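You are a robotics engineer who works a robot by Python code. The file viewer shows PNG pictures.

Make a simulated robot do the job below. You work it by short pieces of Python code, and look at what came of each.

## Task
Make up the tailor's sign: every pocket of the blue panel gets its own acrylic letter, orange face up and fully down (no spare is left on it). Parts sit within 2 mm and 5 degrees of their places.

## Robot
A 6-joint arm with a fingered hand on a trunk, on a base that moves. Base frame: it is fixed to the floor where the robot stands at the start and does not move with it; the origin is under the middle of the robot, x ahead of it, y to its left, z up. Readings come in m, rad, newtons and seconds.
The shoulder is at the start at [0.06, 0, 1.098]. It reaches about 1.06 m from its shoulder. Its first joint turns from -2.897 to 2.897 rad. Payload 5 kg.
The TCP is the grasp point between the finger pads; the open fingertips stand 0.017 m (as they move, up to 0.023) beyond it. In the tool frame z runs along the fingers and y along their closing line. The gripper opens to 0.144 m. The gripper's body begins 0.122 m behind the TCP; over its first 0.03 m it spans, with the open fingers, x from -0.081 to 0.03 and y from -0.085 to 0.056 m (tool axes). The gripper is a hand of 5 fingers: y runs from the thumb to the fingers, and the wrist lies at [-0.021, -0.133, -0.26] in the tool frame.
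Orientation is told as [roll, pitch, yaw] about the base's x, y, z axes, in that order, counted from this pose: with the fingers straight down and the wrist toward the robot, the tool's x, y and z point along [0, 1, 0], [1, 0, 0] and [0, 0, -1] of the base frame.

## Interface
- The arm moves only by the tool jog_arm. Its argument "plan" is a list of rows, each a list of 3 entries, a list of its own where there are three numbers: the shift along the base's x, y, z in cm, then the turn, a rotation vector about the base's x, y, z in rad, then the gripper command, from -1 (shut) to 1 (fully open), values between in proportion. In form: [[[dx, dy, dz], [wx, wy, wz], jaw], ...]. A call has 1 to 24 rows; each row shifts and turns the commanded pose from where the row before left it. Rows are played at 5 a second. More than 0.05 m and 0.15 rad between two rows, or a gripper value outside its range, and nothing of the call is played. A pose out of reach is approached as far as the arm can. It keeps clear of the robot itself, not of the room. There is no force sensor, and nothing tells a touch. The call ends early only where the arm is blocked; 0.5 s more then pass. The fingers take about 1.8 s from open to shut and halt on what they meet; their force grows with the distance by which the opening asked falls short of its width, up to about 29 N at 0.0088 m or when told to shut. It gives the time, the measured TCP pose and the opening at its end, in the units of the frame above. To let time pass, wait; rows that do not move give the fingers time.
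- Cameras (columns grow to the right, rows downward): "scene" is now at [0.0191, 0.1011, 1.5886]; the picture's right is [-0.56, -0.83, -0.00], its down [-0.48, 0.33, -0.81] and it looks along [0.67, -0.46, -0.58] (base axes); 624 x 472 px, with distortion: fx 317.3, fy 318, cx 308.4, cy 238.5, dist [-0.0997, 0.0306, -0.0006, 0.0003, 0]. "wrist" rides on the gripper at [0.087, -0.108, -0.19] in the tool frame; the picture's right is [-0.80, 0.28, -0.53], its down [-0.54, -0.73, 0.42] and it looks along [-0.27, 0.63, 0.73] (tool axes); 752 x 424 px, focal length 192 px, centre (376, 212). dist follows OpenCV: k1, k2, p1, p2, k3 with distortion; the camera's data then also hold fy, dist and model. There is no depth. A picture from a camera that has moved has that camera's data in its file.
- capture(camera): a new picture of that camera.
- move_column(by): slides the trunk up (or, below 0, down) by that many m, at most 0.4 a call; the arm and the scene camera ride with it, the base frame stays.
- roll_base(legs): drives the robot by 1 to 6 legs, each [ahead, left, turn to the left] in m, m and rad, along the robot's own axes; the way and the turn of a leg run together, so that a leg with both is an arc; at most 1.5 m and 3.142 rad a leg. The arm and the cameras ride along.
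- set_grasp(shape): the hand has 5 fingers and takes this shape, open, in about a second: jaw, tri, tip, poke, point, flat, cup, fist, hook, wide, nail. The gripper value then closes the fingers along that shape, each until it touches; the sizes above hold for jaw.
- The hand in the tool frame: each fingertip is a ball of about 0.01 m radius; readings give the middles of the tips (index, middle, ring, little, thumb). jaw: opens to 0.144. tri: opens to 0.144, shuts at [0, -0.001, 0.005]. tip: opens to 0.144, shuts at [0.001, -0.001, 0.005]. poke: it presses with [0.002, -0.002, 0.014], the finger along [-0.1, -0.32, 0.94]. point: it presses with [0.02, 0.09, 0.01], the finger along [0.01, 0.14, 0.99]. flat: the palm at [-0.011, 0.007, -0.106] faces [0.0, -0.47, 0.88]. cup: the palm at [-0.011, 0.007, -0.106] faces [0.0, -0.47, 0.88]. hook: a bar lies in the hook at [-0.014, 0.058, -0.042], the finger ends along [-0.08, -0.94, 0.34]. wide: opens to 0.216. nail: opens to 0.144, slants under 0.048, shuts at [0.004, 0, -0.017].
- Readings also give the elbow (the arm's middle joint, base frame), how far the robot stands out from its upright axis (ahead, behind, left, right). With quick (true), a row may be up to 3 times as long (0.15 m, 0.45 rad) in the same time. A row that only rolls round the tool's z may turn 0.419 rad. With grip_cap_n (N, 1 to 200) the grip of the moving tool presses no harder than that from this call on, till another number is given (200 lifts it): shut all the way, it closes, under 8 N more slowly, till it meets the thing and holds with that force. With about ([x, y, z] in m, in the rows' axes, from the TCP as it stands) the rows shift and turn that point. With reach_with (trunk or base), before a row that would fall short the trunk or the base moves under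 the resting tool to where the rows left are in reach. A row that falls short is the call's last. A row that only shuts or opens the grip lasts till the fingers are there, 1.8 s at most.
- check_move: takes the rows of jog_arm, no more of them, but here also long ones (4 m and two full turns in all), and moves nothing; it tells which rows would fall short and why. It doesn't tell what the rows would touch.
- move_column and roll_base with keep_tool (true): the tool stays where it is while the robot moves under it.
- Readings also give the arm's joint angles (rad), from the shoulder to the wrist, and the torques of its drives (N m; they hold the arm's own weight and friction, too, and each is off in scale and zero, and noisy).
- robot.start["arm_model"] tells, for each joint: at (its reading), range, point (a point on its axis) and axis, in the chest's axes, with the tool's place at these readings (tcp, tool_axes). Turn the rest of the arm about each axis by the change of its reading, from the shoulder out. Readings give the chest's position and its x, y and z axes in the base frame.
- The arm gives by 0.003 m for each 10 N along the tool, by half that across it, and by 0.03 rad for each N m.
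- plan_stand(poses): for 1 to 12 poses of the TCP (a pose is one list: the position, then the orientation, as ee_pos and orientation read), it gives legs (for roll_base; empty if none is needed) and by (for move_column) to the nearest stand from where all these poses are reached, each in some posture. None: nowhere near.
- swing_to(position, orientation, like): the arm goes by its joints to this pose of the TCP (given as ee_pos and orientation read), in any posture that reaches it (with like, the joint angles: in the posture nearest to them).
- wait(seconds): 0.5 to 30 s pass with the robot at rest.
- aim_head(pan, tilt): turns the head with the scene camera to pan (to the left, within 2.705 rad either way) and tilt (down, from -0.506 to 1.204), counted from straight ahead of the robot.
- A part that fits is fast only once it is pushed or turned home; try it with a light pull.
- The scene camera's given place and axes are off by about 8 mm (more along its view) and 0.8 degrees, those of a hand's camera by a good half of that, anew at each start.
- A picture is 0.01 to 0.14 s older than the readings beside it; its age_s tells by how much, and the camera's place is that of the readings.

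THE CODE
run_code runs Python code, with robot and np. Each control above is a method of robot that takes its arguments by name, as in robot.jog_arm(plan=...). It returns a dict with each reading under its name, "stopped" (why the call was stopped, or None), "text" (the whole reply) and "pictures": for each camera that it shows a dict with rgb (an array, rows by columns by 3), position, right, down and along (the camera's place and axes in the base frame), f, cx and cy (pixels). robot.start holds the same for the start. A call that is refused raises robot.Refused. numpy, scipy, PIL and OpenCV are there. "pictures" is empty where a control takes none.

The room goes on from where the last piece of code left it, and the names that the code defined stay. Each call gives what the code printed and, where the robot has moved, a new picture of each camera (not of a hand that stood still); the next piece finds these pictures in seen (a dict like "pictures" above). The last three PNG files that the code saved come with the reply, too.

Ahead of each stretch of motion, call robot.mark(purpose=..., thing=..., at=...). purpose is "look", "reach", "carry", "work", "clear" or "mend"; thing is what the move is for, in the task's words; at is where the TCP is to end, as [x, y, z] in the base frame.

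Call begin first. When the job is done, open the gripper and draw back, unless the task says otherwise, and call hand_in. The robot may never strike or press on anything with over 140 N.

Request:
begin()

```text
The code runs in /workdir/runs/start0.
t: 0.0
ee_pos: [0.1667, -0.3249, 1.2217]
orientation: [-0.001, 0.0, 0.001]
finger_gap: 0.1436
shape: jaw
fingertips: [[0.0092, 0.081, 0.0053], [-0.0164, 0.0818, 0.0054], [-0.0394, 0.0819, 0.0006], [-0.0608, 0.0798, -0.0262], [0.0007, -0.0835, 0.0027]]
joint angles: [1.646, -0.291, 0.0, 1.874, 0.003, 1.962, -2.279]
joint torques: [-0.27, -16.71, 0.8, -16.32, 3.34, 2.13, 0.22]
elbow: [0.0665, 0.066, 1.4486]
trunk travel left (down, up): [-0.507, 0.083]
robot x, y, heading: [0.003, 0.0037, -0.003]
stands out: [0.319, 0.319, 0.319, 0.413]
chest position: [-0.0002, -0.0009, 1.0985]
chest axes: [[1.0, 0.0, 0.0003], [0.0, 1.0, 0.0002], [-0.0003, -0.0002, 1.0]]
head pan, tilt: [-0.599, 0.62]
at 0 s; pictures: scene, wrist
```

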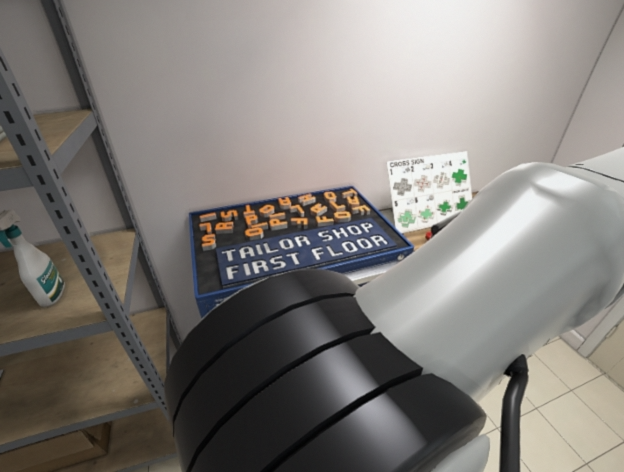

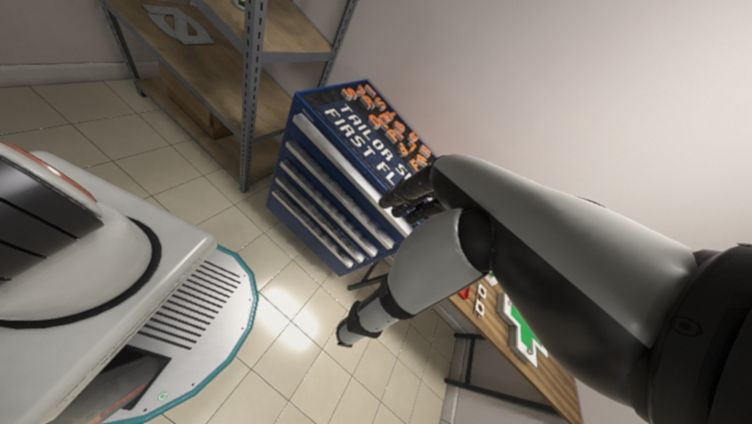

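```python
import cv2, json
from PIL import Image
s=robot.start
for k,v in s.items():
    if k!='pictures': print(k, v)
for c,p in s['pictures'].items():
    print(c,{k:v for k,v in p.items() if k!='rgb'})
im=s['pictures']['scene']['rgb']
Image.fromarray(im[160:320,170:440]).resize((1620,960),Image.LANCZOS).save('a.png')
im=s['pictures']['wrist']['rgb']
Image.fromarray(im[60:290,250:480]).resize((1150,1150),Image.LANCZOS).save('b.png')
```

```text
stopped None
text t: 0.0
ee_pos: [0.1667, -0.3249, 1.2217]
orientation: [-0.001, 0.0, 0.001]
finger_gap: 0.1436
shape: jaw
fingertips: [[0.0092, 0.081, 0.0053], [-0.0164, 0.0818, 0.0054], [-0.0394, 0.0819, 0.0006], [-0.0608, 0.0798, -0.0262], [0.0007, -0.0835, 0.0027]]
joint angles: [1.646, -0.291, 0.0, 1.874, 0.003, 1.962, -2.279]
joint torques: [-0.27, -16.71, 0.8, -16.32, 3.34, 2.13, 0.22]
elbow: [0.0665, 0.066, 1.4486]
trunk travel left (down, up): [-0.507, 0.083]
robot x, y, heading: [0.003, 0.0037, -0.003]
stands out: [0.319, 0.319, 0.319, 0.413]
chest position: [-0.0002, -0.0009, 1.0985]
chest axes: [[1.0, 0.0, 0.0003], [0.0, 1.0, 0.0002], [-0.0003, -0.0002, 1.0]]
head pan, tilt: [-0.599, 0.62]
t 0.0
ee_pos [0.1667, -0.3249, 1.2217]
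orientation [-0.001, 0.0, 0.001]
finger_gap 0.1436
shape jaw
fingertips [[0.0092, 0.081, 0.0053], [-0.0164, 0.0818, 0.0054], [-0.0394, 0.0819, 0.0006], [-0.0608, 0.0798, -0.0262], [0.0007, -0.0835, 0.0027]]
joint angles [1.646, -0.291, 0.0, 1.874, 0.003, 1.962, -2.279]
joint torques [-0.27, -16.71, 0.8, -16.32, 3.34, 2.13, 0.22]
elbow [0.0665, 0.066, 1.4486]
trunk travel left (down, up) [-0.507, 0.083]
robot x, y, heading [0.003, 0.0037, -0.003]
stands out [0.319, 0.319, 0.319, 0.413]
chest position [-0.0002, -0.0009, 1.0985]
chest axes [[1.0, 0.0, 0.0003], [0.0, 1.0, 0.0002], [-0.0003, -0.0002, 1.0]]
head pan, tilt [-0.599, 0.62]
arm_model {'at': [1.64654, -0.2913, 0.0, 1.87431, 0.00262, 1.96192, -2.28027], 'range': [[-2.86234, 2.86234], [-1.46608, 2.05949], [0.0, 0.0], [0.03491, 2.56563], [-2.86234, 2.86234], [-2.86234, 2.86234], [-3.00197, 3.00197]], 'point': [[0.0603, 0.0002, -0.1714], [0.0603, 0.0003, 0.0002], [0.0627, 0.0307, 0.1019], [0.0653, 0.0643, 0.3503], [0.0553, -0.0671, 0.3879], [0.0342, -0.3452, 0.3846], [0.0764, -0.3453, 0.3286]], 'axis': [[-0.0003, -0.0002, -1.0], [0.9971, -0.0757, -0.0003], [0.0, 0.0, 0.0], [0.9971, -0.0757, -0.0003], [-0.0757, -0.9971, -0.0118], [0.8256, -0.5642, -0.0039], [0.6018, -0.0004, -0.7986]], 'slides': [False, False, False, False, False, False, False], 'tcp': [0.1676, -0.3241, 0.1243], 'tool_axes': [[0.0002, 1.0, -0.0003], [1.0, -0.0002, 0.0], [0.0, -0.0003, -1.0]]}
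scene {'position': array([0.0191, 0.1011, 1.5886]), 'right': array([-5.641e-01, -8.257e-01, -4.000e-04]), 'down': array([-0.4793,  0.3278, -0.8141]), 'along': array([ 0.6724, -0.4591, -0.5807]), 'f': 317.3, 'cx': 308.4, 'cy': 238.5, 'fy': 318.0, 'dist': array([-0.0997,  0.0306, -0.0006,  0.0003,  0.    ]), 'model': 'radial', 'age_s': 0.026}
wrist {'position': array([ 0.0587, -0.2383,  1.4126]), 'right': array([ 0.2816, -0.7977,  0.5333]), 'down': array([-0.7262, -0.5404, -0.4249]), 'along': array([ 0.6272, -0.2677, -0.7315]), 'f': 191.8, 'cx': 376.0, 'cy': 212.0, 'age_s': 0.033}
at 0 s; pictures: a.png, b.png
```

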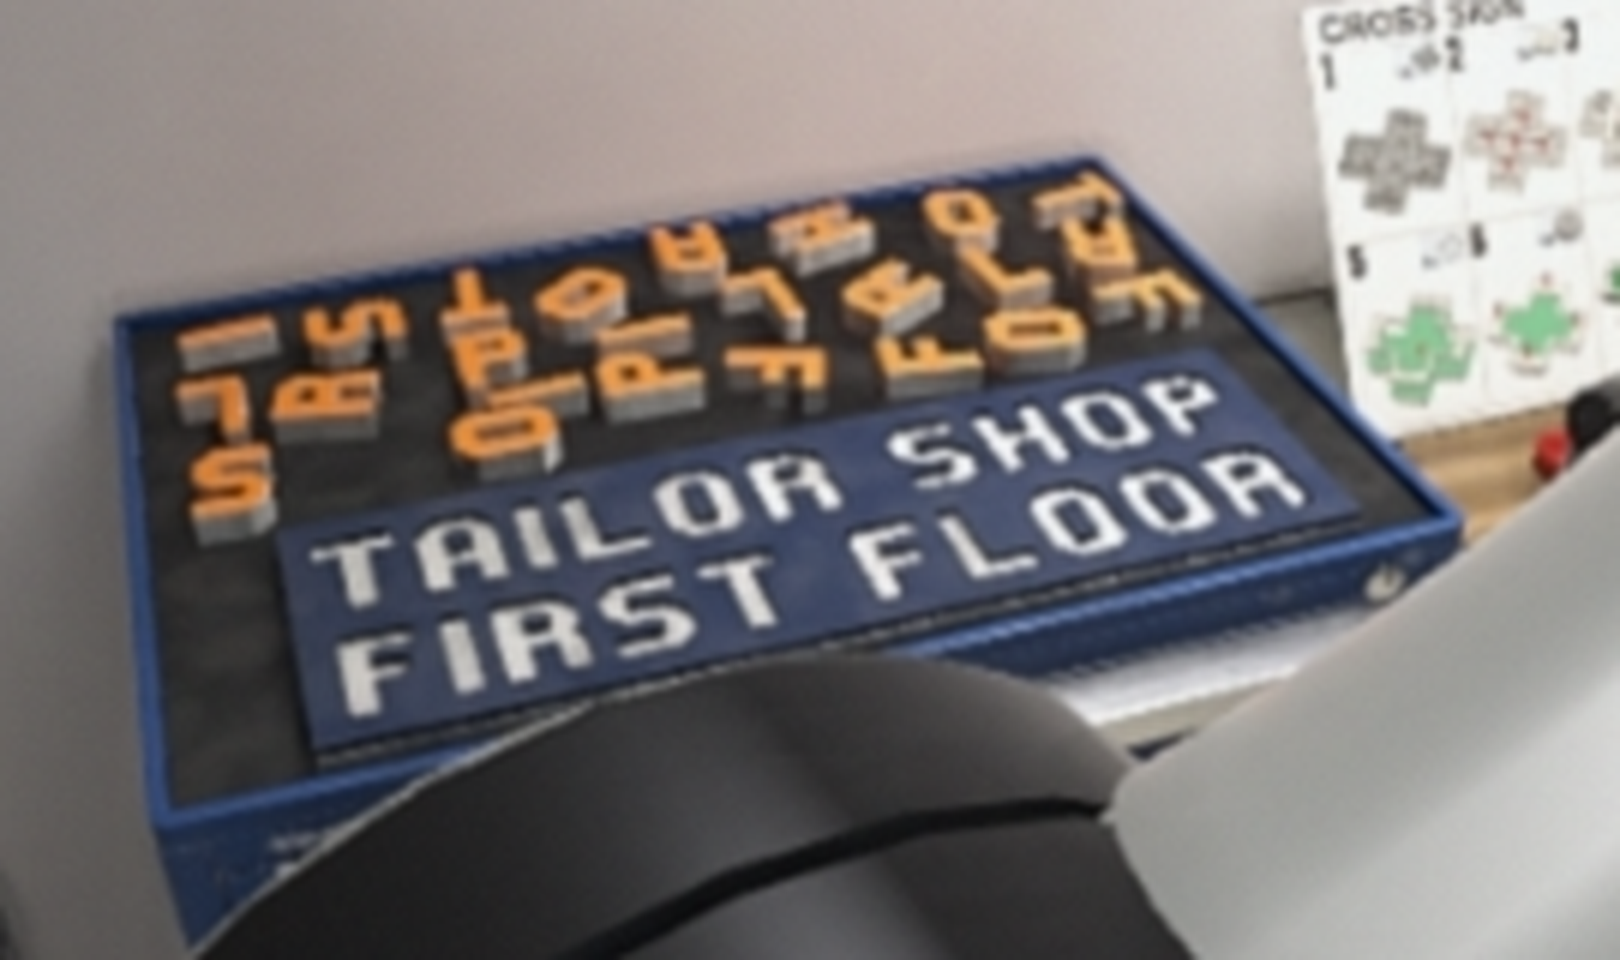

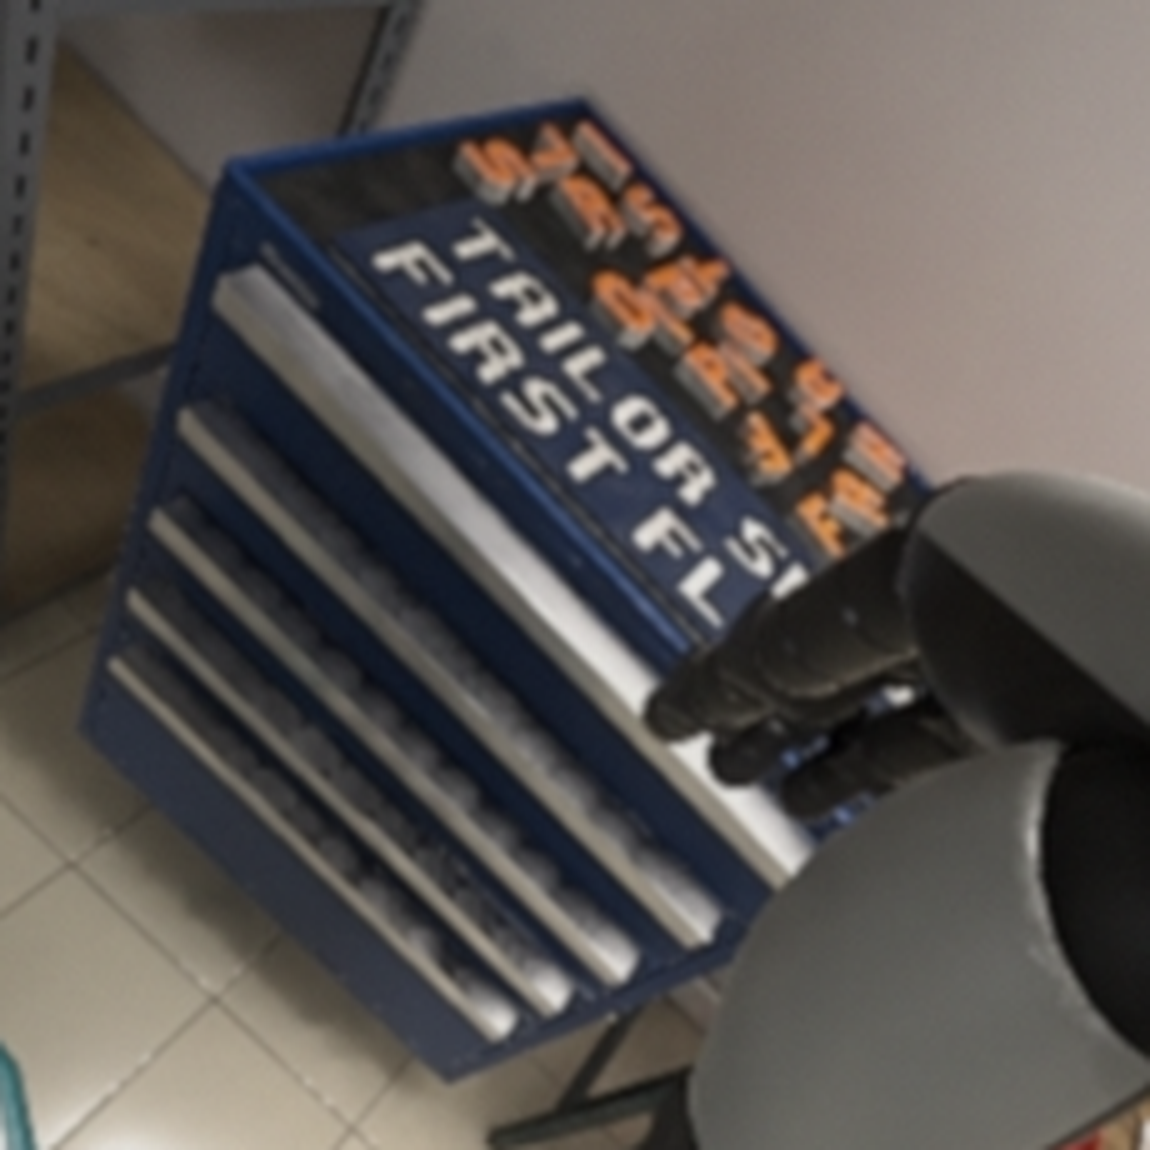

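```python
import os
print(os.getcwd(), os.listdir('.'))
def ray(p,uv):
    uv=np.atleast_2d(np.array(uv,float))
    K=np.array([[p['f'],0,p['cx']],[0,p.get('fy',p['f']),p['cy']],[0,0,1]])
    d=np.array(p.get('dist',np.zeros(5)),float)
    n=cv2.undistortPointsIter(uv.reshape(-1,1,2),K,d,None,None,(3,50,1e-9)).reshape(-1,2)
    R=np.array([p['right'],p['down'],p['along']]).T
    r=(R@np.c_[n,np.ones(len(n))].T).T
    return r/np.linalg.norm(r,axis=1,keepdims=True)
def tri(obs):
    A=np.zeros((3,3));b=np.zeros(3)
    for p,uv in obs:
        r=ray(p,uv)[0];M=np.eye(3)-np.outer(r,r);A+=M;b+=M@p['position']
    X=np.linalg.solve(A,b)
    return X,[np.linalg.norm(np.cross(X-p['position'],ray(p,uv)[0])) for p,uv in obs]
def onz(p,uv,z):
    r=ray(p,uv);t=(z-p['position'][2])/r[:,2]
    return p['position']+r*t[:,None]
S0=s['pictures']['scene'];W0=s['pictures']['wrist']
sc=lambda x,y:((x+.5)/6-.5+170,(y+.5)/6-.5+160)
wc=lambda x,y:((x+.5)/5-.5+250,(y+.5)/5-.5+60)
for a,b in [((118,320),(585,100)),((160,825),(230,163)),((277,530),(482,200)),((315,750),(333,238)),((700,490),(645,420)),((880,565),(665,535))]:
    print(tri([(S0,sc(*a)),(W0,wc(*b))]))
```

```text
/workdir/runs/start0 ['now.json', '.link', '.new', 'a.png', '.mark', '.shown', 'printed.txt', 'pics', 'b.png']
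(array([ 1.12272421, -0.1018073 ,  0.97266317]), [np.float64(0.003265307641545721), np.float64(0.0032653076415458736)])
(array([0.67140757, 0.01762911, 0.97651454]), [np.float64(0.0024054833116833574), np.float64(0.0024054833116833427)])
(array([ 0.846035  , -0.10465972,  0.97607399]), [np.float64(0.004788772034793556), np.float64(0.0047887720347936525)])
(array([ 0.67484286, -0.05800562,  0.97835821]), [np.float64(0.003260173713042546), np.float64(0.0032601737130425164)])
(array([ 0.74245618, -0.30601958,  0.97991108]), [np.float64(0.006519400482392113), np.float64(0.00651940048239208)])
(array([ 0.65321107, -0.36191495,  0.96604673]), [np.float64(0.00315018278253988), np.float64(0.0031501827825400172)])
at 0 s; pictures: none, as the robot has not moved
```

```python
def proj(p,X):
    X=np.atleast_2d(X)
    R=np.array([p['right'],p['down'],p['along']])
    c=(X-p['position'])@R.T
    x=c[:,0]/c[:,2];y=c[:,1]/c[:,2]
    if 'dist' in p:
        k1,k2,p1,p2,k3=p['dist'];r2=x*x+y*y;f=1+k1*r2+k2*r2**2+k3*r2**3
        x,y=x*f+2*p1*x*y+p2*(r2+2*x*x),y*f+p1*(r2+2*y*y)+2*p2*x*y
    return np.c_[p['f']*x+p['cx'],p.get('fy',p['f'])*y+p['cy']]
def ortho(p,z,x0,x1,y0,y1,res=0.001):
    xs=np.arange(x1,x0,-res);ys=np.arange(y1,y0,-res)
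    X,Y=np.meshgrid(xs,ys,indexing='ij')
    uv=proj(p,np.c_[X.ravel(),Y.ravel(),np.full(X.size,z)]).reshape(*X.shape,2).astype(np.float32)
    return cv2.remap(p['rgb'],uv[...,0],uv[...,1],cv2.INTER_CUBIC)
Image.fromarray(ortho(S0,0.975,0.3,1.3,-1.1,0.2)).save('a.png')
for a in [(118,320),(1097,158),(1462,522),(160,825),(277,530),(315,750),(1215,350),(1360,512)]:
    print(onz(S0,sc(*a),0.975))
```

```text
[[ 1.12475265 -0.10314961  0.975     ]]
[[ 0.94643553 -0.76448642  0.975     ]]
[[ 0.50000977 -0.63954429  0.975     ]]
[[0.67640808 0.01649744 0.975     ]]
[[ 0.85512757 -0.10789563  0.975     ]]
[[ 0.6830645  -0.06047344  0.975     ]]
[[ 0.70473092 -0.65073414  0.975     ]]
[[ 0.53809209 -0.60014332  0.975     ]]
at 0 s; pictures: a.png
```

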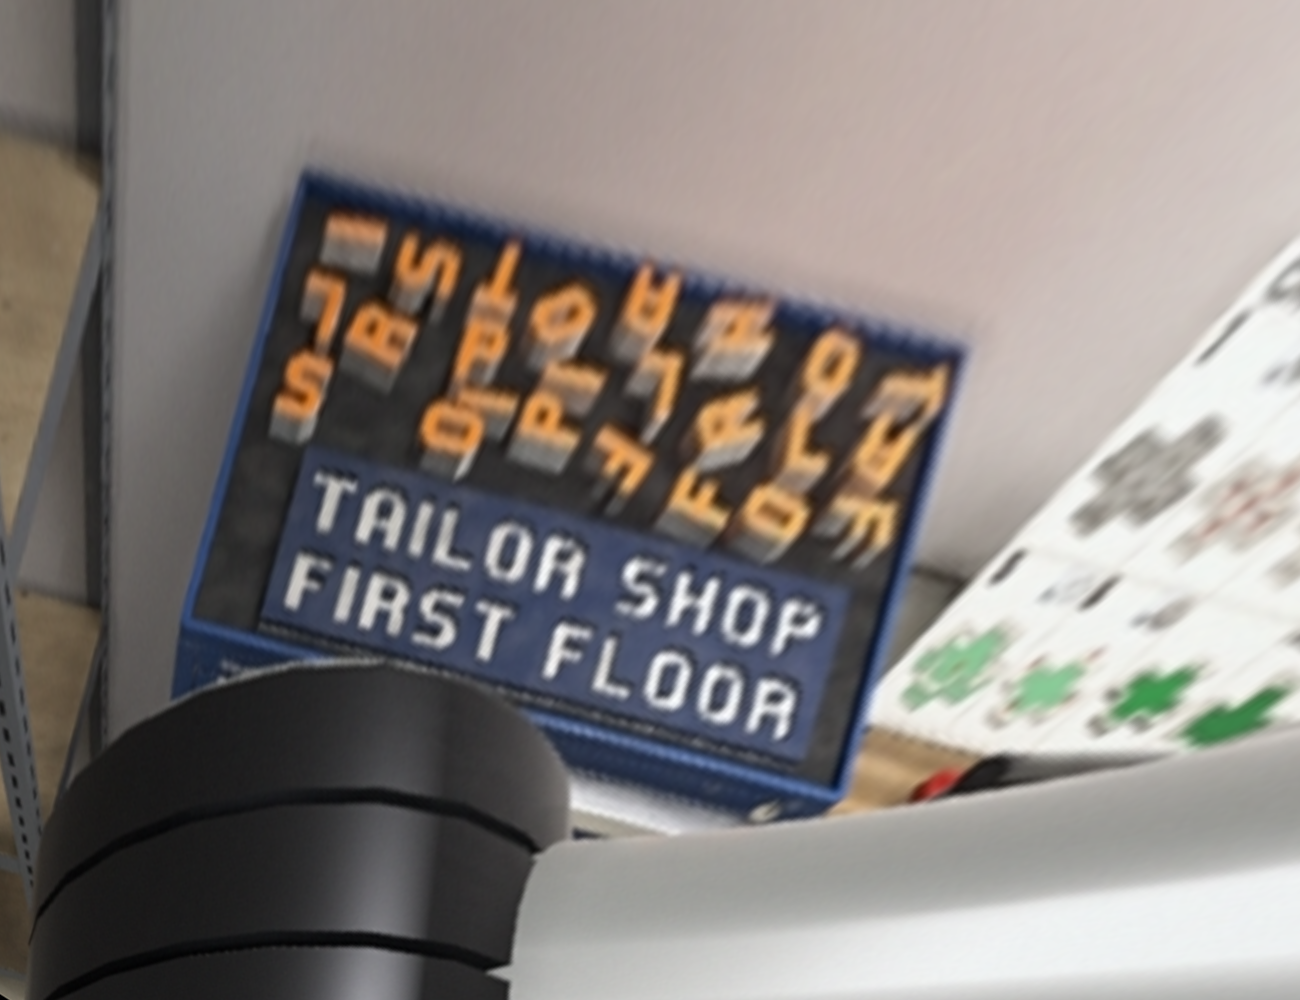

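```python
from scipy.spatial.transform import Rotation as Rot
from scipy.optimize import least_squares
am=s['arm_model']
Q0=np.array(am['at']);PT=np.array(am['point']);AX=np.array(am['axis']);RG=np.array(am['range'])
R0=np.array([[0,1,0],[1,0,0],[0,0,-1.]]).T
def Rori(o): return Rot.from_euler('xyz',o).as_matrix()@R0
def oriR(R): return Rot.from_matrix(R@R0.T).as_euler('xyz')
def rod(a,t):
    K=np.array([[0,-a[2],a[1]],[a[2],0,-a[0]],[-a[1],a[0],0]])
    return np.eye(3)+np.sin(t)*K+(1-np.cos(t))*K@K
def fk(q,pts=False):
    R=np.eye(3);t=np.zeros(3);P=[];A=[]
    for i in range(7):
        P.append(R@PT[i]+t);A.append(R@AX[i])
        if i==2: continue
        a=AX[i]/np.linalg.norm(AX[i]);Ri=rod(a,q[i]-Q0[i])
        t=R@(PT[i]-Ri@PT[i])+t;R=R@Ri
    p=R@np.array(am['tcp'])+t;Rt=R@np.array(am['tool_axes']).T
    return (p,Rt,np.array(P),np.array(A)) if pts else (p,Rt)
IDX=[0,1,3,4,5,6]
def ik(p,R,q0,it=60):
    q=np.array(q0,float)
    for _ in range(it):
        pp,RR,P,A=fk(q,True)
        e=np.r_[p-pp,0.3*Rot.from_matrix(R@RR.T).as_rotvec()]
        if np.linalg.norm(e)<1e-5: break
        J=np.array([np.r_[np.cross(A[i],pp-P[i]),0.3*A[i]] for i in IDX]).T
        d=np.linalg.solve(J.T@J+1e-4*np.eye(6),J.T@e)
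        d*=min(1,0.3/np.abs(d).max())
        q[IDX]+=d;q=np.clip(q,RG[:,0],RG[:,1])
    return q,np.linalg.norm(e)
np.set_printoptions(precision=4,suppress=True,linewidth=160)
print(fk(Q0,True))
for P in [(0.45,0,-0.18),(0.6,0,-0.18),(0.78,0,-0.18),(0.78,0.28,-0.18),(0.78,-0.28,-0.18),(0.42,0.25,-0.18),(0.42,-0.25,-0.18)]:
    q=Q0.copy()
    p0=np.array(am['tcp'])
    for t in np.linspace(0,1,12): q,e=ik(p0+(np.array(P)-p0)*t,R0,q)
    print(P,q,round(e,4))
    for sg in (1,-1):
        qq=q.copy();last=0
        for y in range(0,200,5):
            q2,e=ik(np.array(P),Rori([0,0,np.radians(sg*y)]),qq)
            if e>1e-3: break
            qq=q2;last=y
        print('   ',sg*last,qq)
```

```text
(array([ 0.1676, -0.3241,  0.1243]), array([[ 0.0002,  1.    ,  0.    ],
       [ 1.    , -0.0002, -0.0003],
       [-0.0003,  0.    , -1.    ]]), array([[ 0.0603,  0.0002, -0.1714],
       [ 0.0603,  0.0003,  0.0002],
       [ 0.0627,  0.0307,  0.1019],
       [ 0.0653,  0.0643,  0.3503],
       [ 0.0553, -0.0671,  0.3879],
       [ 0.0342, -0.3452,  0.3846],
       [ 0.0764, -0.3453,  0.3286]]), array([[-0.0003, -0.0002, -1.    ],
       [ 0.9971, -0.0757, -0.0003],
       [ 0.    ,  0.    ,  0.    ],
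       [ 0.9971, -0.0757, -0.0003],
       [-0.0757, -0.9971, -0.0118],
       [ 0.8256, -0.5642, -0.0039],
       [ 0.6018, -0.0004, -0.7986]]))
(0.45, 0, -0.18) [ 0.0837 -0.2683  0.      2.5656  0.3673  0.1482 -0.5055] 0.0618
    0 [ 0.0837 -0.2683  0.      2.5656  0.3673  0.1482 -0.5055]
    0 [ 0.0837 -0.2683  0.      2.5656  0.3673  0.1482 -0.5055]
(0.6, 0, -0.18) [ 0.0529  0.1467  0.      2.215   0.193   0.1598 -0.3132] 0.0
    120 [ 0.1666  0.6947  0.      1.3872 -0.0938  1.8321 -2.9801]
    -195 [ 0.021   0.8152  0.      1.1814 -0.6409  2.2185  2.5769]
(0.78, 0, -0.18) [ 0.0367  0.5713  0.      1.591  -0.0303  0.3868 -0.1905] 0.0
    95 [ 0.1727  1.3442  0.      0.2272 -0.1109  2.1401 -2.521 ]
    -110 [-0.1759  1.2106  0.      0.4743 -1.3564  2.2292  1.2727]
(0.78, 0.28, -0.18) [-0.4153  0.7148  0.      1.3533 -0.6613  0.6094  0.6288] 0.0
    90 [-0.1951  1.1936  0.      0.5055  0.1687  1.6136 -1.9736]
    -65 [-0.5465  1.1799  0.      0.5305 -1.2265  1.8469  1.1581]
(0.78, -0.28, -0.18) [ 0.475   0.7691  0.      1.2613  0.3476  0.6785 -1.0119] 0.0
    50 [ 0.5471  1.2686  0.      0.3678  0.1212  1.7146 -2.0134]
    -110 [ 0.1954  1.2441  0.      0.4126 -1.2693  1.9438  1.1127]
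(0.42, 0.25, -0.18) [-0.7903 -0.0681  0.      2.466  -1.2298  0.587   1.5505] 0.0
    155 [-0.4099  0.4426  0.      1.7941 -0.0265  1.6646 -3.002 ]
    -180 [-0.5027  0.5118  0.      1.686  -0.2927  1.8525  2.9555]
(0.42, -0.25, -0.18) [ 0.8759  0.0158  0.      2.3745  0.8854  0.6512 -1.9094] 0.0
    85 [ 0.8063  0.4422  0.      1.7953 -0.0222  1.6616 -2.9976]
    -195 [ 0.4911  0.5062  0.      1.6952 -0.7545  1.9144  2.3392]
at 0 s; pictures: none, as the robot has not moved
```

```python
def jac(q):
    pp,RR,P,A=fk(q,True)
    return np.array([np.r_[np.cross(A[i],pp-P[i]),0.3*A[i]] for i in IDX]).T
def yawrange(P,step=10):
    q=Q0.copy();p0=np.array(am['tcp'])
    for t in np.linspace(0,1,8): q,e=ik(p0+(np.array(P)-p0)*t,R0,q,25)
    if e>1e-3: return None
    out=[];smin=9
    for sg in (1,-1):
        qq=q.copy();last=0
        for y in range(0,131,step):
            q2,e=ik(np.array(P),Rori([0,0,np.radians(sg*y)]),qq,25)
            if e>1e-3: break
            qq=q2;last=y;smin=min(smin,abs(qq[5]))
        out.append(sg*last)
    return out+[round(smin,2)]
for d in (0.38,0.42):
  for zr in (-0.11,-0.03,0.05):
    print('d',d,'zrel',zr)
    for dx in (0.065,0.15,0.27,0.40):
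        print('   ',dx,[yawrange((d+dx,y,zr)) for y in (0.27,0.1,0,-0.1,-0.28)])
```

```text
d 0.38 zrel -0.11
    0.065 [[130, -130, np.float64(0.36)], [130, -130, np.float64(0.4)], None, [100, -130, np.float64(0.41)], [80, -130, np.float64(0.36)]]
    0.15 [[130, -130, np.float64(0.37)], [130, -130, np.float64(0.36)], [110, -130, np.float64(0.36)], [100, -130, np.float64(0.37)], [80, -130, np.float64(0.37)]]
    0.27 [[130, -110, np.float64(0.45)], [120, -130, np.float64(0.4)], [110, -130, np.float64(0.4)], [100, -130, np.float64(0.4)], [90, -130, np.float64(0.46)]]
    0.4 [[90, -60, np.float64(0.64)], [90, -90, np.float64(0.57)], [90, -100, np.float64(0.55)], [70, -110, np.float64(0.56)], [40, -100, np.float64(0.65)]]
d 0.38 zrel -0.03
    0.065 [[130, -130, np.float64(0.62)], [130, -130, np.float64(0.68)], [110, -130, np.float64(0.7)], [100, -130, np.float64(0.69)], [80, -130, np.float64(0.61)]]
    0.15 [[130, -130, np.float64(0.61)], [120, -130, np.float64(0.61)], [110, -130, np.float64(0.62)], [100, -130, np.float64(0.62)], [80, -130, np.float64(0.61)]]
    0.27 [[130, -100, np.float64(0.66)], [120, -130, np.float64(0.63)], [110, -130, np.float64(0.62)], [100, -130, np.float64(0.62)], [80, -130, np.float64(0.67)]]
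    0.4 [[80, -50, np.float64(0.84)], [80, -80, np.float64(0.76)], [80, -90, np.float64(0.75)], [70, -100, np.float64(0.76)], [30, -90, np.float64(0.85)]]
d 0.38 zrel 0.05
    0.065 [[130, -110, np.float64(0.86)], [120, -130, np.float64(0.93)], [110, -130, np.float64(0.95)], [90, -130, np.float64(0.93)], [70, -130, np.float64(0.86)]]
    0.15 [[130, -100, np.float64(0.84)], [120, -130, np.float64(0.85)], [110, -130, np.float64(0.86)], [100, -130, np.float64(0.86)], [80, -130, np.float64(0.84)]]
    0.27 [[120, -80, np.float64(0.88)], [120, -110, np.float64(0.85)], [110, -120, np.float64(0.85)], [100, -130, np.float64(0.85)], [70, -130, np.float64(0.89)]]
    0.4 [[60, -40, np.float64(1.07)], [70, -70, np.float64(0.98)], [60, -80, np.float64(0.97)], [50, -90, np.float64(0.98)], [20, -80, np.float64(1.08)]]
d 0.42 zrel -0.11
    0.065 [[130, -130, np.float64(0.36)], [130, -130, np.float64(0.37)], [110, -130, np.float64(0.38)], [100, -130, np.float64(0.38)], [80, -130, np.float64(0.37)]]
    0.15 [[130, -130, np.float64(0.39)], [130, -130, np.float64(0.36)], [120, -130, np.float64(0.36)], [100, -130, np.float64(0.36)], [90, -130, np.float64(0.39)]]
    0.27 [[130, -100, np.float64(0.49)], [120, -130, np.float64(0.44)], [110, -130, np.float64(0.43)], [100, -130, np.float64(0.44)], [80, -130, np.float64(0.51)]]
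    0.4 [[70, -50, np.float64(0.73)], [70, -80, np.float64(0.64)], [70, -90, np.float64(0.62)], [60, -90, np.float64(0.63)], [30, -90, np.float64(0.74)]]
d 0.42 zrel -0.03
    0.065 [[130, -130, np.float64(0.6)], [130, -130, np.float64(0.64)], [110, -130, np.float64(0.65)], [100, -130, np.float64(0.65)], [80, -130, np.float64(0.61)]]
    0.15 [[130, -120, np.float64(0.62)], [120, -130, np.float64(0.6)], [110, -130, np.float64(0.61)], [100, -130, np.float64(0.61)], [80, -130, np.float64(0.61)]]
    0.27 [[120, -90, np.float64(0.7)], [120, -120, np.float64(0.65)], [110, -130, np.float64(0.65)], [100, -130, np.float64(0.65)], [70, -130, np.float64(0.71)]]
    0.4 [[60, -40, np.float64(0.94)], [60, -70, np.float64(0.84)], [60, -80, np.float64(0.82)], [50, -80, np.float64(0.83)], [20, -80, np.float64(0.95)]]
d 0.42 zrel 0.05
    0.065 [[130, -100, np.float64(0.84)], [120, -130, np.float64(0.89)], [110, -130, np.float64(0.9)], [100, -130, np.float64(0.89)], [80, -130, np.float64(0.85)]]
    0.15 [[130, -90, np.float64(0.85)], [120, -120, np.float64(0.84)], [110, -130, np.float64(0.84)], [100, -130, np.float64(0.84)], [80, -130, np.float64(0.84)]]
    0.27 [[100, -70, np.float64(0.92)], [110, -100, np.float64(0.87)], [100, -110, np.float64(0.87)], [90, -120, np.float64(0.87)], [50, -120, np.float64(0.93)]]
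    0.4 [[40, -20, np.float64(1.19)], [50, -50, np.float64(1.06)], [50, -70, np.float64(1.05)], [40, -70, np.float64(1.06)], [0, -60, np.float64(1.21)]]
at 0 s; pictures: none, as the robot has not moved
```

```python
hd=np.radians(-15.1);n_=np.array([np.cos(hd),np.sin(hd),0]);l_=np.array([-np.sin(hd),np.cos(hd),0])
def tri2(obs):
    A=[];b=[]
    for p,uv in obs:
        r=ray(p,uv)[0];r2=np.array([r@n_,r[2]]);c=np.array([p['position']@n_,p['position'][2]])
        m=np.array([-r2[1],r2[0]]);A.append(m);b.append(m@c)
    return np.linalg.solve(A,b)
print('handle top front',tri2([(S0,sc(1200,700)),(W0,wc(500,585))]))
print('handle bottom front',tri2([(S0,sc(1200,728)),(W0,wc(490,600))]))
print('rim',tri2([(S0,sc(1200,585)),(W0,wc(500,450))]))
Image.fromarray(S0['rgb'][240:300,330:430]).resize((1200,720),Image.LANCZOS).save('a.png')
```

```text
handle top front [1.1431 0.3684]
handle bottom front [1.1641 0.3077]
rim [0.7457 0.8846]
at 0 s; pictures: a.png
```

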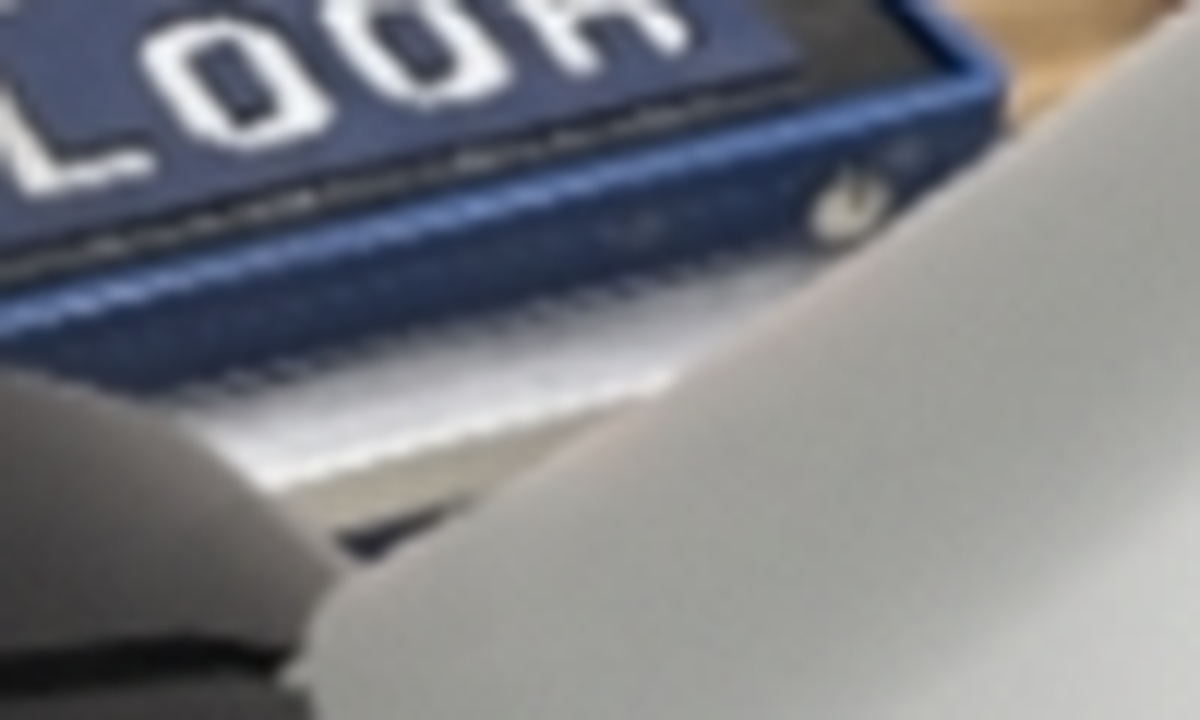

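```python
r=ray(W0,wc(255,266))[0];t=(0.649-W0['position']@n_)/(r@n_);X=W0['position']+t*r;print(X,X@l_)
Y=onz(W0,wc(214,286),X[2])[0];print(Y,Y@n_,Y@l_)
```

```text
[ 0.6679 -0.0161  0.92  ] 0.1584277156601693
[ 0.6245 -0.0105  0.92  ] 0.6056468957045404 0.1525249168422548
at 0 s; pictures: none, as the robot has not moved
```

```python
tgt=n_*(0.649-0.395)+l_*(-0.149)
th=hd
V=np.array([[np.sin(th)/th,-(1-np.cos(th))/th],[(1-np.cos(th))/th,np.sin(th)/th]])
al=np.linalg.solve(V,tgt[:2]);print(tgt,al)
hp=tgt+n_*0.1667+l_*(-0.3249);hp[2]=1.2217
robot.mark(purpose='reach',thing='letters on the tool chest',at=hp.tolist())
r=robot.roll_base(legs=[[float(al[0]),float(al[1]),float(th)]]);print(r['text'])
r=robot.aim_head(pan=-0.2,tilt=0.8);print(r['text'])
```

```text
[ 0.2064 -0.21    0.    ] [ 0.2329 -0.1816]
t: 2.1
ee_pos: [0.2814, -0.5649, 1.2211]
orientation: [0.0, -0.001, -0.268]
finger_gap: 0.1436
shape: jaw
fingertips: [[0.0092, 0.081, 0.0053], [-0.0164, 0.0818, 0.0054], [-0.0394, 0.0819, 0.0006], [-0.0608, 0.0798, -0.0262], [0.0007, -0.0835, 0.0027]]
joint angles: [1.646, -0.291, 0.0, 1.874, 0.003, 1.962, -2.279]
joint torques: [-0.31, -17.2, 0.16, -16.24, 3.4, 1.91, 0.22]
elbow: [0.2875, -0.1609, 1.4472]
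trunk travel left (down, up): [-0.507, 0.083]
robot x, y, heading: [0.2084, -0.2065, -0.265]
stands out: [0.319, 0.319, 0.319, 0.413]
chest position: [0.2058, -0.2077, 1.0976]
chest axes: [[0.9648, -0.263, 0.0006], [0.263, 0.9648, 0.0], [-0.0006, 0.0002, 1.0]]
head pan, tilt: [-0.599, 0.62]
t: 3.4
ee_pos: [0.2826, -0.5646, 1.221]
orientation: [0.0, -0.001, -0.266]
finger_gap: 0.1436
shape: jaw
fingertips: [[0.0092, 0.081, 0.0053], [-0.0164, 0.0818, 0.0054], [-0.0394, 0.0819, 0.0006], [-0.0608, 0.0798, -0.0262], [0.0007, -0.0835, 0.0027]]
joint angles: [1.646, -0.291, 0.0, 1.874, 0.003, 1.962, -2.279]
joint torques: [-0.14, -16.68, 0.72, -16.31, 3.42, 2.07, 0.27]
elbow: [0.2875, -0.1609, 1.4472]
trunk travel left (down, up): [-0.507, 0.083]
robot x, y, heading: [0.2084, -0.2066, -0.265]
stands out: [0.319, 0.319, 0.319, 0.414]
chest position: [0.2061, -0.2082, 1.0976]
chest axes: [[0.9649, -0.2627, 0.0003], [0.2627, 0.9649, 0.0002], [-0.0004, -0.0001, 1.0]]
head pan, tilt: [-0.201, 0.799]
at 3 s; pictures: scene, wrist
```

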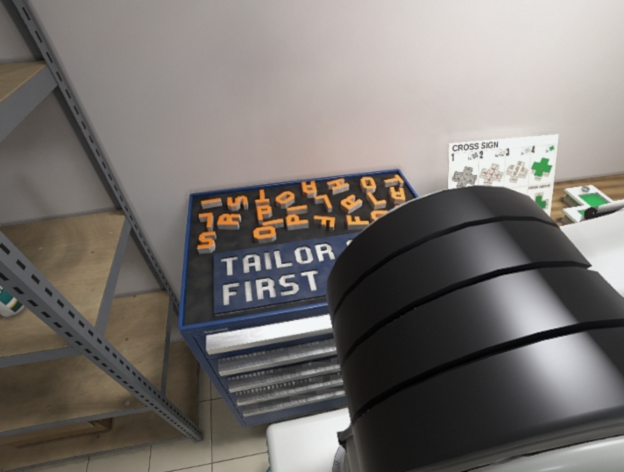

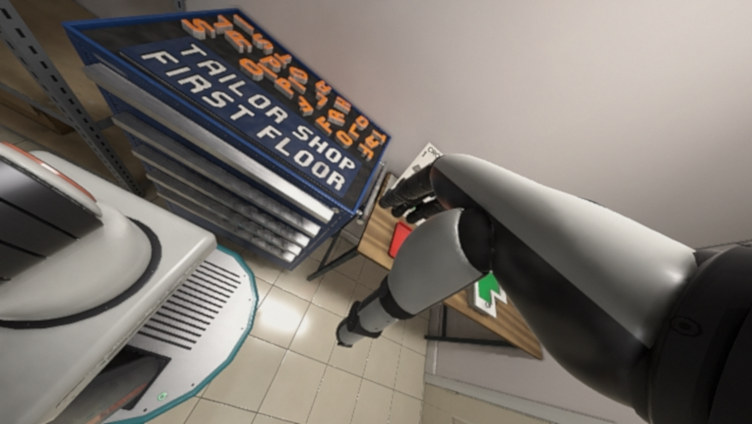

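```python
import copy,pickle
S1=copy.deepcopy(seen['scene']);W1=copy.deepcopy(seen['wrist']);r1=r
print({k:v for k,v in S1.items() if k!='rgb'});print({k:v for k,v in W1.items() if k!='rgb'})
# work frame: u along the panel's reading direction (right), v away from the robot, z up
eu=-l_;ev=n_;ORG=n_*0.649+l_*(-0.149)
def B(u,v,z): 
    u,v,z=np.broadcast_arrays(u,v,z)
    return ORG+u[...,None]*eu+v[...,None]*ev+z[...,None]*np.array([0,0,1.])
def UV(X):
    X=np.asarray(X);return np.stack([(X-ORG)@eu,(X-ORG)@ev,X[...,2]],-1)
def orth(p,z,u0=-0.37,u1=0.37,v0=-0.03,v1=0.5,res=0.0005):
    U,Vv=np.meshgrid(np.arange(u0,u1,res),np.arange(v1,v0,-res))
    uv=proj(p,B(U,Vv,z).reshape(-1,3)).reshape(*U.shape,2).astype(np.float32)
    return cv2.remap(p['rgb'],uv[...,0],uv[...,1],cv2.INTER_CUBIC)
Image.fromarray(orth(S1,0.985)).save('a.png');Image.fromarray(orth(W1,0.985)).save('b.png')
```

```text
{'position': array([ 0.2678, -0.0814,  1.572 ]), 'right': array([-0.4494, -0.8934, -0.0003]), 'down': array([-0.6404,  0.3223, -0.6972]), 'along': array([ 0.6229, -0.3131, -0.7169]), 'f': 317.3, 'cx': 308.4, 'cy': 238.5, 'fy': 318.0, 'dist': array([-0.0997,  0.0306, -0.0006,  0.0003,  0.    ]), 'model': 'radial', 'age_s': 0.037}
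{'position': array([ 0.2005, -0.452 ,  1.4118]), 'right': array([ 0.0646, -0.8429,  0.5343]), 'down': array([-0.8416, -0.3337, -0.4247]), 'along': array([ 0.5362, -0.4222, -0.7309]), 'f': 191.8, 'cx': 376.0, 'cy': 212.0, 'age_s': 0.044}
at 3 s; pictures: a.png, b.png
```

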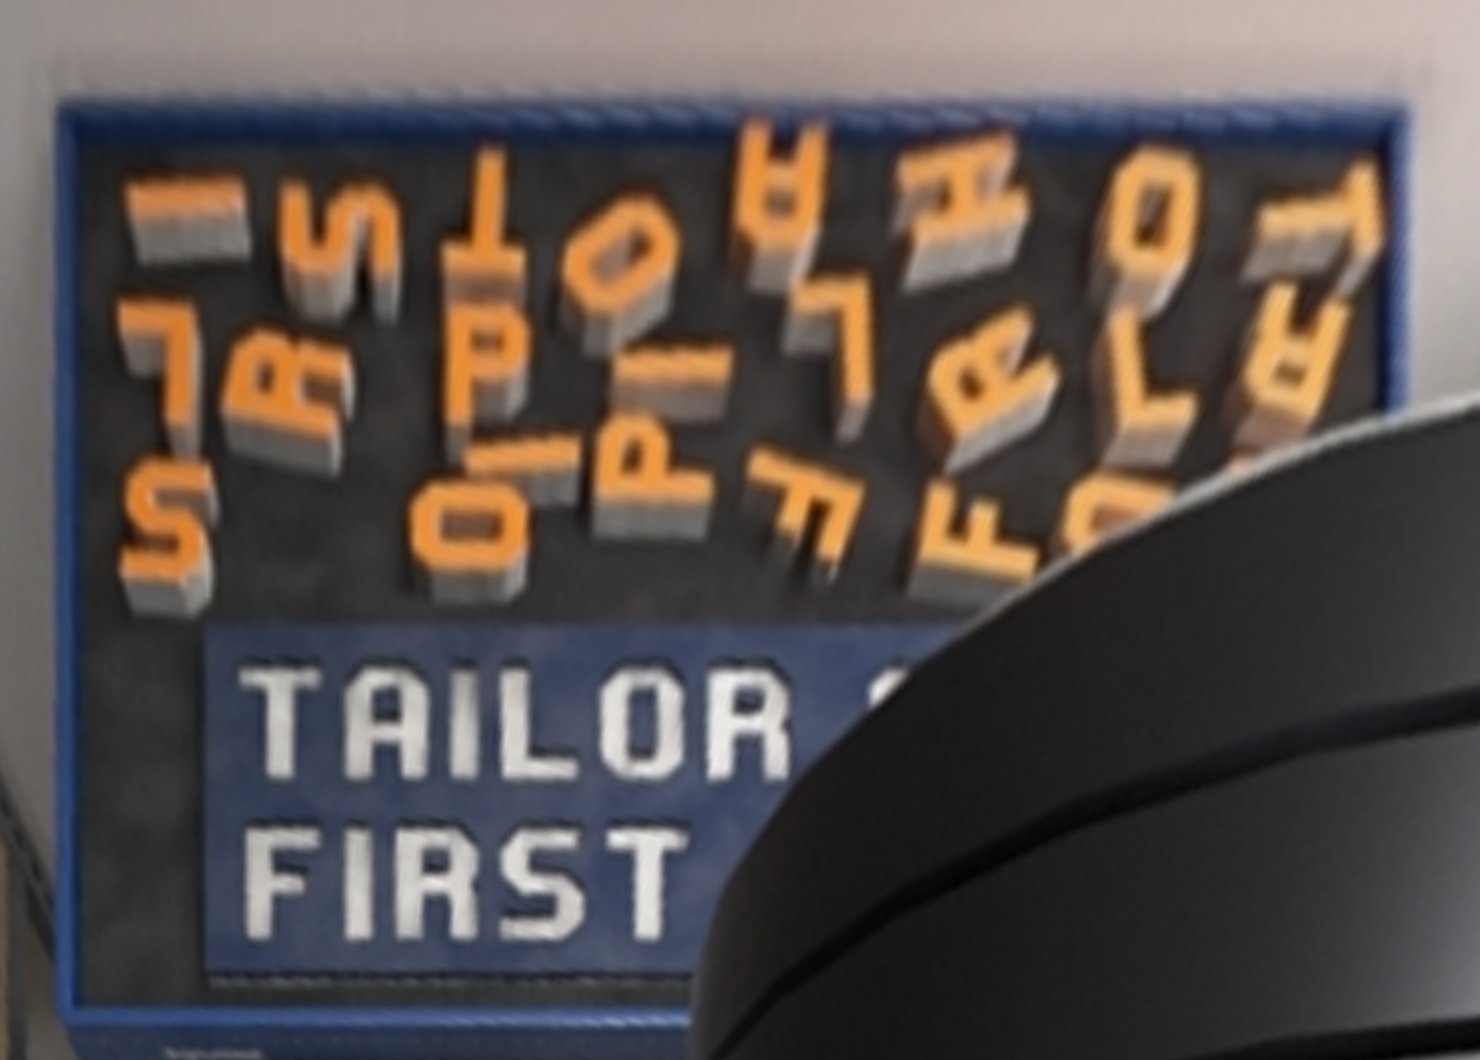

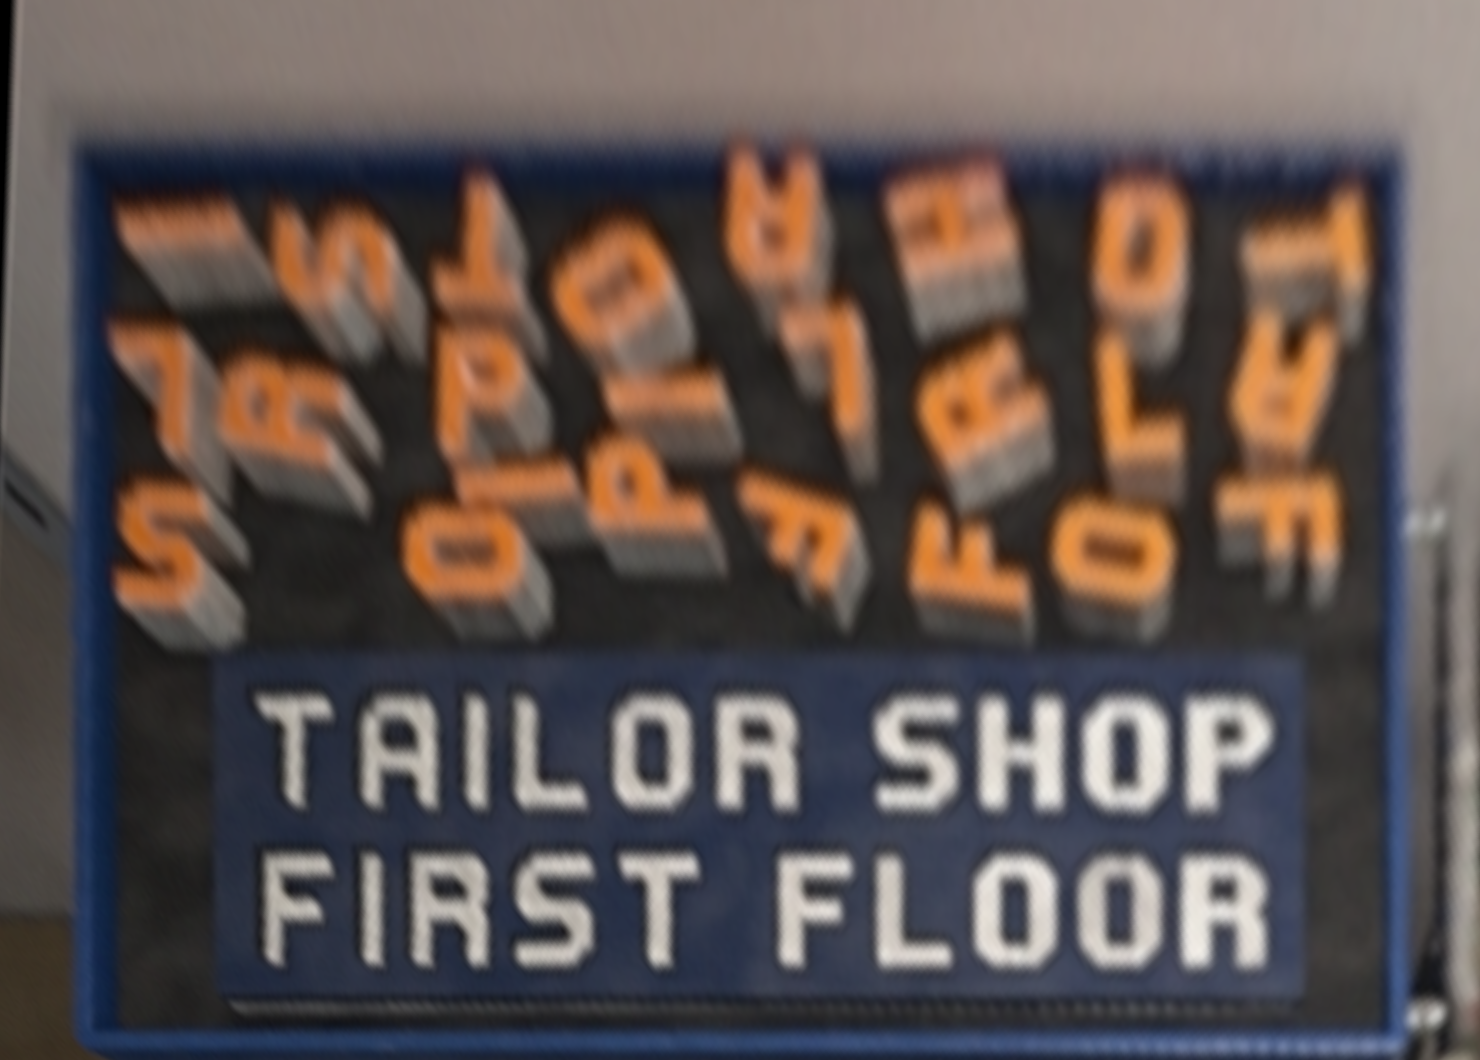

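```python
LOG=[]
def state(r): return np.array(r['ee_pos']),Rori(r['orientation'])
def Ryaw(psi,tilt=0.0):
    # psi: yaw relative to the panel (deg); tilt about the closing line (deg)
    return Rori([0,0,hd+np.radians(psi)])@Rot.from_euler('y',tilt,degrees=True).as_matrix()
def rows_to(p0,Rr0,p1,Rr1,j0,j1,step=0.04,astep=0.13,nmin=1):
    rv=Rot.from_matrix(Rr1@Rr0.T).as_rotvec();d=p1-p0
    n=max(nmin,int(np.ceil(np.linalg.norm(d)/step)),int(np.ceil(np.linalg.norm(rv)/astep)))
    return [[(d/n*100).tolist(),(rv/n).tolist(),float(j0+(j1-j0)*(i+1)/n)] for i in range(n)]
def snap(r,cam='wrist',tag=''):
    c=robot.capture(camera=cam);p=copy.deepcopy(c['pictures'][cam]);p['tag']=tag;p['cam']=cam
    p['rd']={k:v for k,v in (c if 'ee_pos' in c else r).items() if k not in('pictures','text')}
    LOG.append(p);return p
p1=B(0.24,0.03,1.12)
robot.mark(purpose='reach',thing='acrylic letters',at=p1.tolist())
r=robot.set_grasp(shape='tip');print(r['text'])
p0,Rr0=state(r)
rows=rows_to(p0,Rr0,p1,Ryaw(0),1,0.0)
print(robot.check_move(plan=rows)['text'])
```

```text
t: 4.3
ee_pos: [0.2825, -0.5645, 1.2213]
orientation: [0.0, -0.001, -0.267]
finger_gap: 0.14
shape: tip
fingertips: [[0.0007, 0.0758, 0.005], [-0.0127, -0.0054, -0.0649], [-0.0354, -0.0082, -0.0722], [-0.0524, -0.0132, -0.0808], [0.0007, -0.0835, 0.0027]]
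joint angles: [1.648, -0.291, 0.0, 1.874, 0.003, 1.96, -2.279]
joint torques: [0.33, -17.01, 0.49, -15.28, 3.2, 1.92, 0.15]
elbow: [0.2875, -0.1609, 1.4472]
trunk travel left (down, up): [-0.507, 0.083]
robot x, y, heading: [0.2084, -0.2066, -0.265]
stands out: [0.319, 0.319, 0.319, 0.413]
chest position: [0.2061, -0.2082, 1.0976]
chest axes: [[0.9649, -0.2627, 0.0004], [0.2627, 0.9649, 0.0002], [-0.0004, -0.0001, 1.0]]
head pan, tilt: [-0.201, 0.799]
every row is in reach
fingertips at the last pose, as now bent (base frame): [[0.628, -0.572, 1.115], [0.547, -0.564, 1.185], [0.536, -0.585, 1.192], [0.529, -0.599, 1.2], [0.475, -0.531, 1.117]]
at 4 s; pictures: scene, wrist
```

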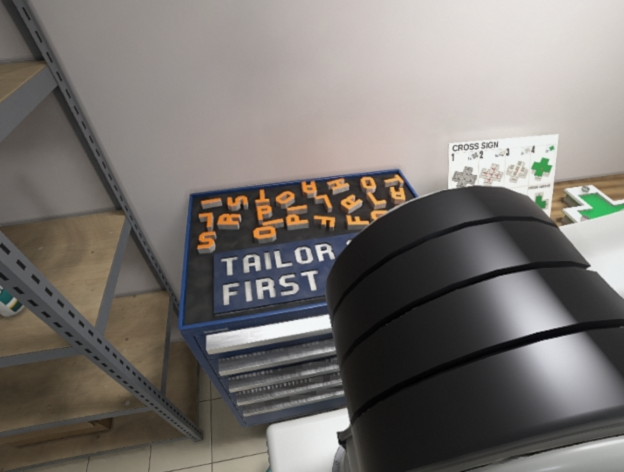

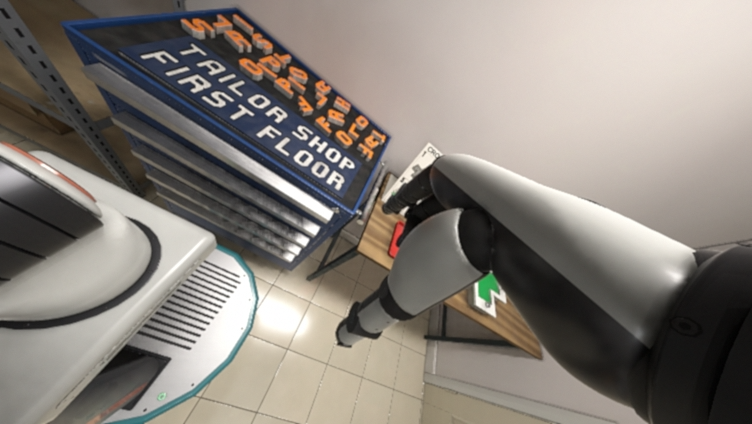

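```python
p1=B(0.25,0.09,1.07)
robot.mark(purpose='reach',thing='acrylic letters',at=p1.tolist())
rows=rows_to(p0,Rr0,p1,Ryaw(0),1,0.0)
r=robot.jog_arm(plan=rows);print(r['text'],p1)
c=robot.capture(camera='wrist');print(c.keys(),c['text'])
W2=snap(r,'wrist','in1');S2=snap(r,'scene','in1')
Image.fromarray(W2['rgb']).resize((1504,848),Image.LANCZOS).save('a.png')
Image.fromarray(orth(W2,0.985)).save('b.png')
```

```text
t: 6.8
ee_pos: [0.6098, -0.5793, 1.0706]
orientation: [0.001, 0.007, -0.266]
finger_gap: 0.0711
shape: tip
fingertips: [[0.0002, 0.0439, 0.0059], [-0.0137, -0.0048, -0.0667], [-0.0356, -0.0104, -0.0783], [-0.0504, -0.0109, -0.0879], [0.0, -0.047, 0.0041]]
joint angles: [0.749, -0.087, 0.0, 2.053, 0.375, 0.911, -1.347]
joint torques: [0.09, -26.03, 0.4, -17.91, 1.89, -0.36, 0.21]
elbow: [0.2665, -0.2299, 1.4543]
joints allow a turn about the tool's z of: [0.349, -1.396]
trunk travel left (down, up): [-0.507, 0.083]
robot x, y, heading: [0.2084, -0.2066, -0.265]
stands out: [0.561, 0.319, 0.319, 0.341]
chest position: [0.2074, -0.2089, 1.0984]
chest axes: [[0.9649, -0.2628, -0.0004], [0.2628, 0.9649, 0.0002], [0.0003, -0.0003, 1.0]]
head pan, tilt: [-0.201, 0.799] [ 0.6095 -0.5777  1.07  ]
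dict_keys(['stopped', 'text', 'taken', 'pictures']) taken
at 7 s; pictures: scene, wrist, a.png, b.png
```

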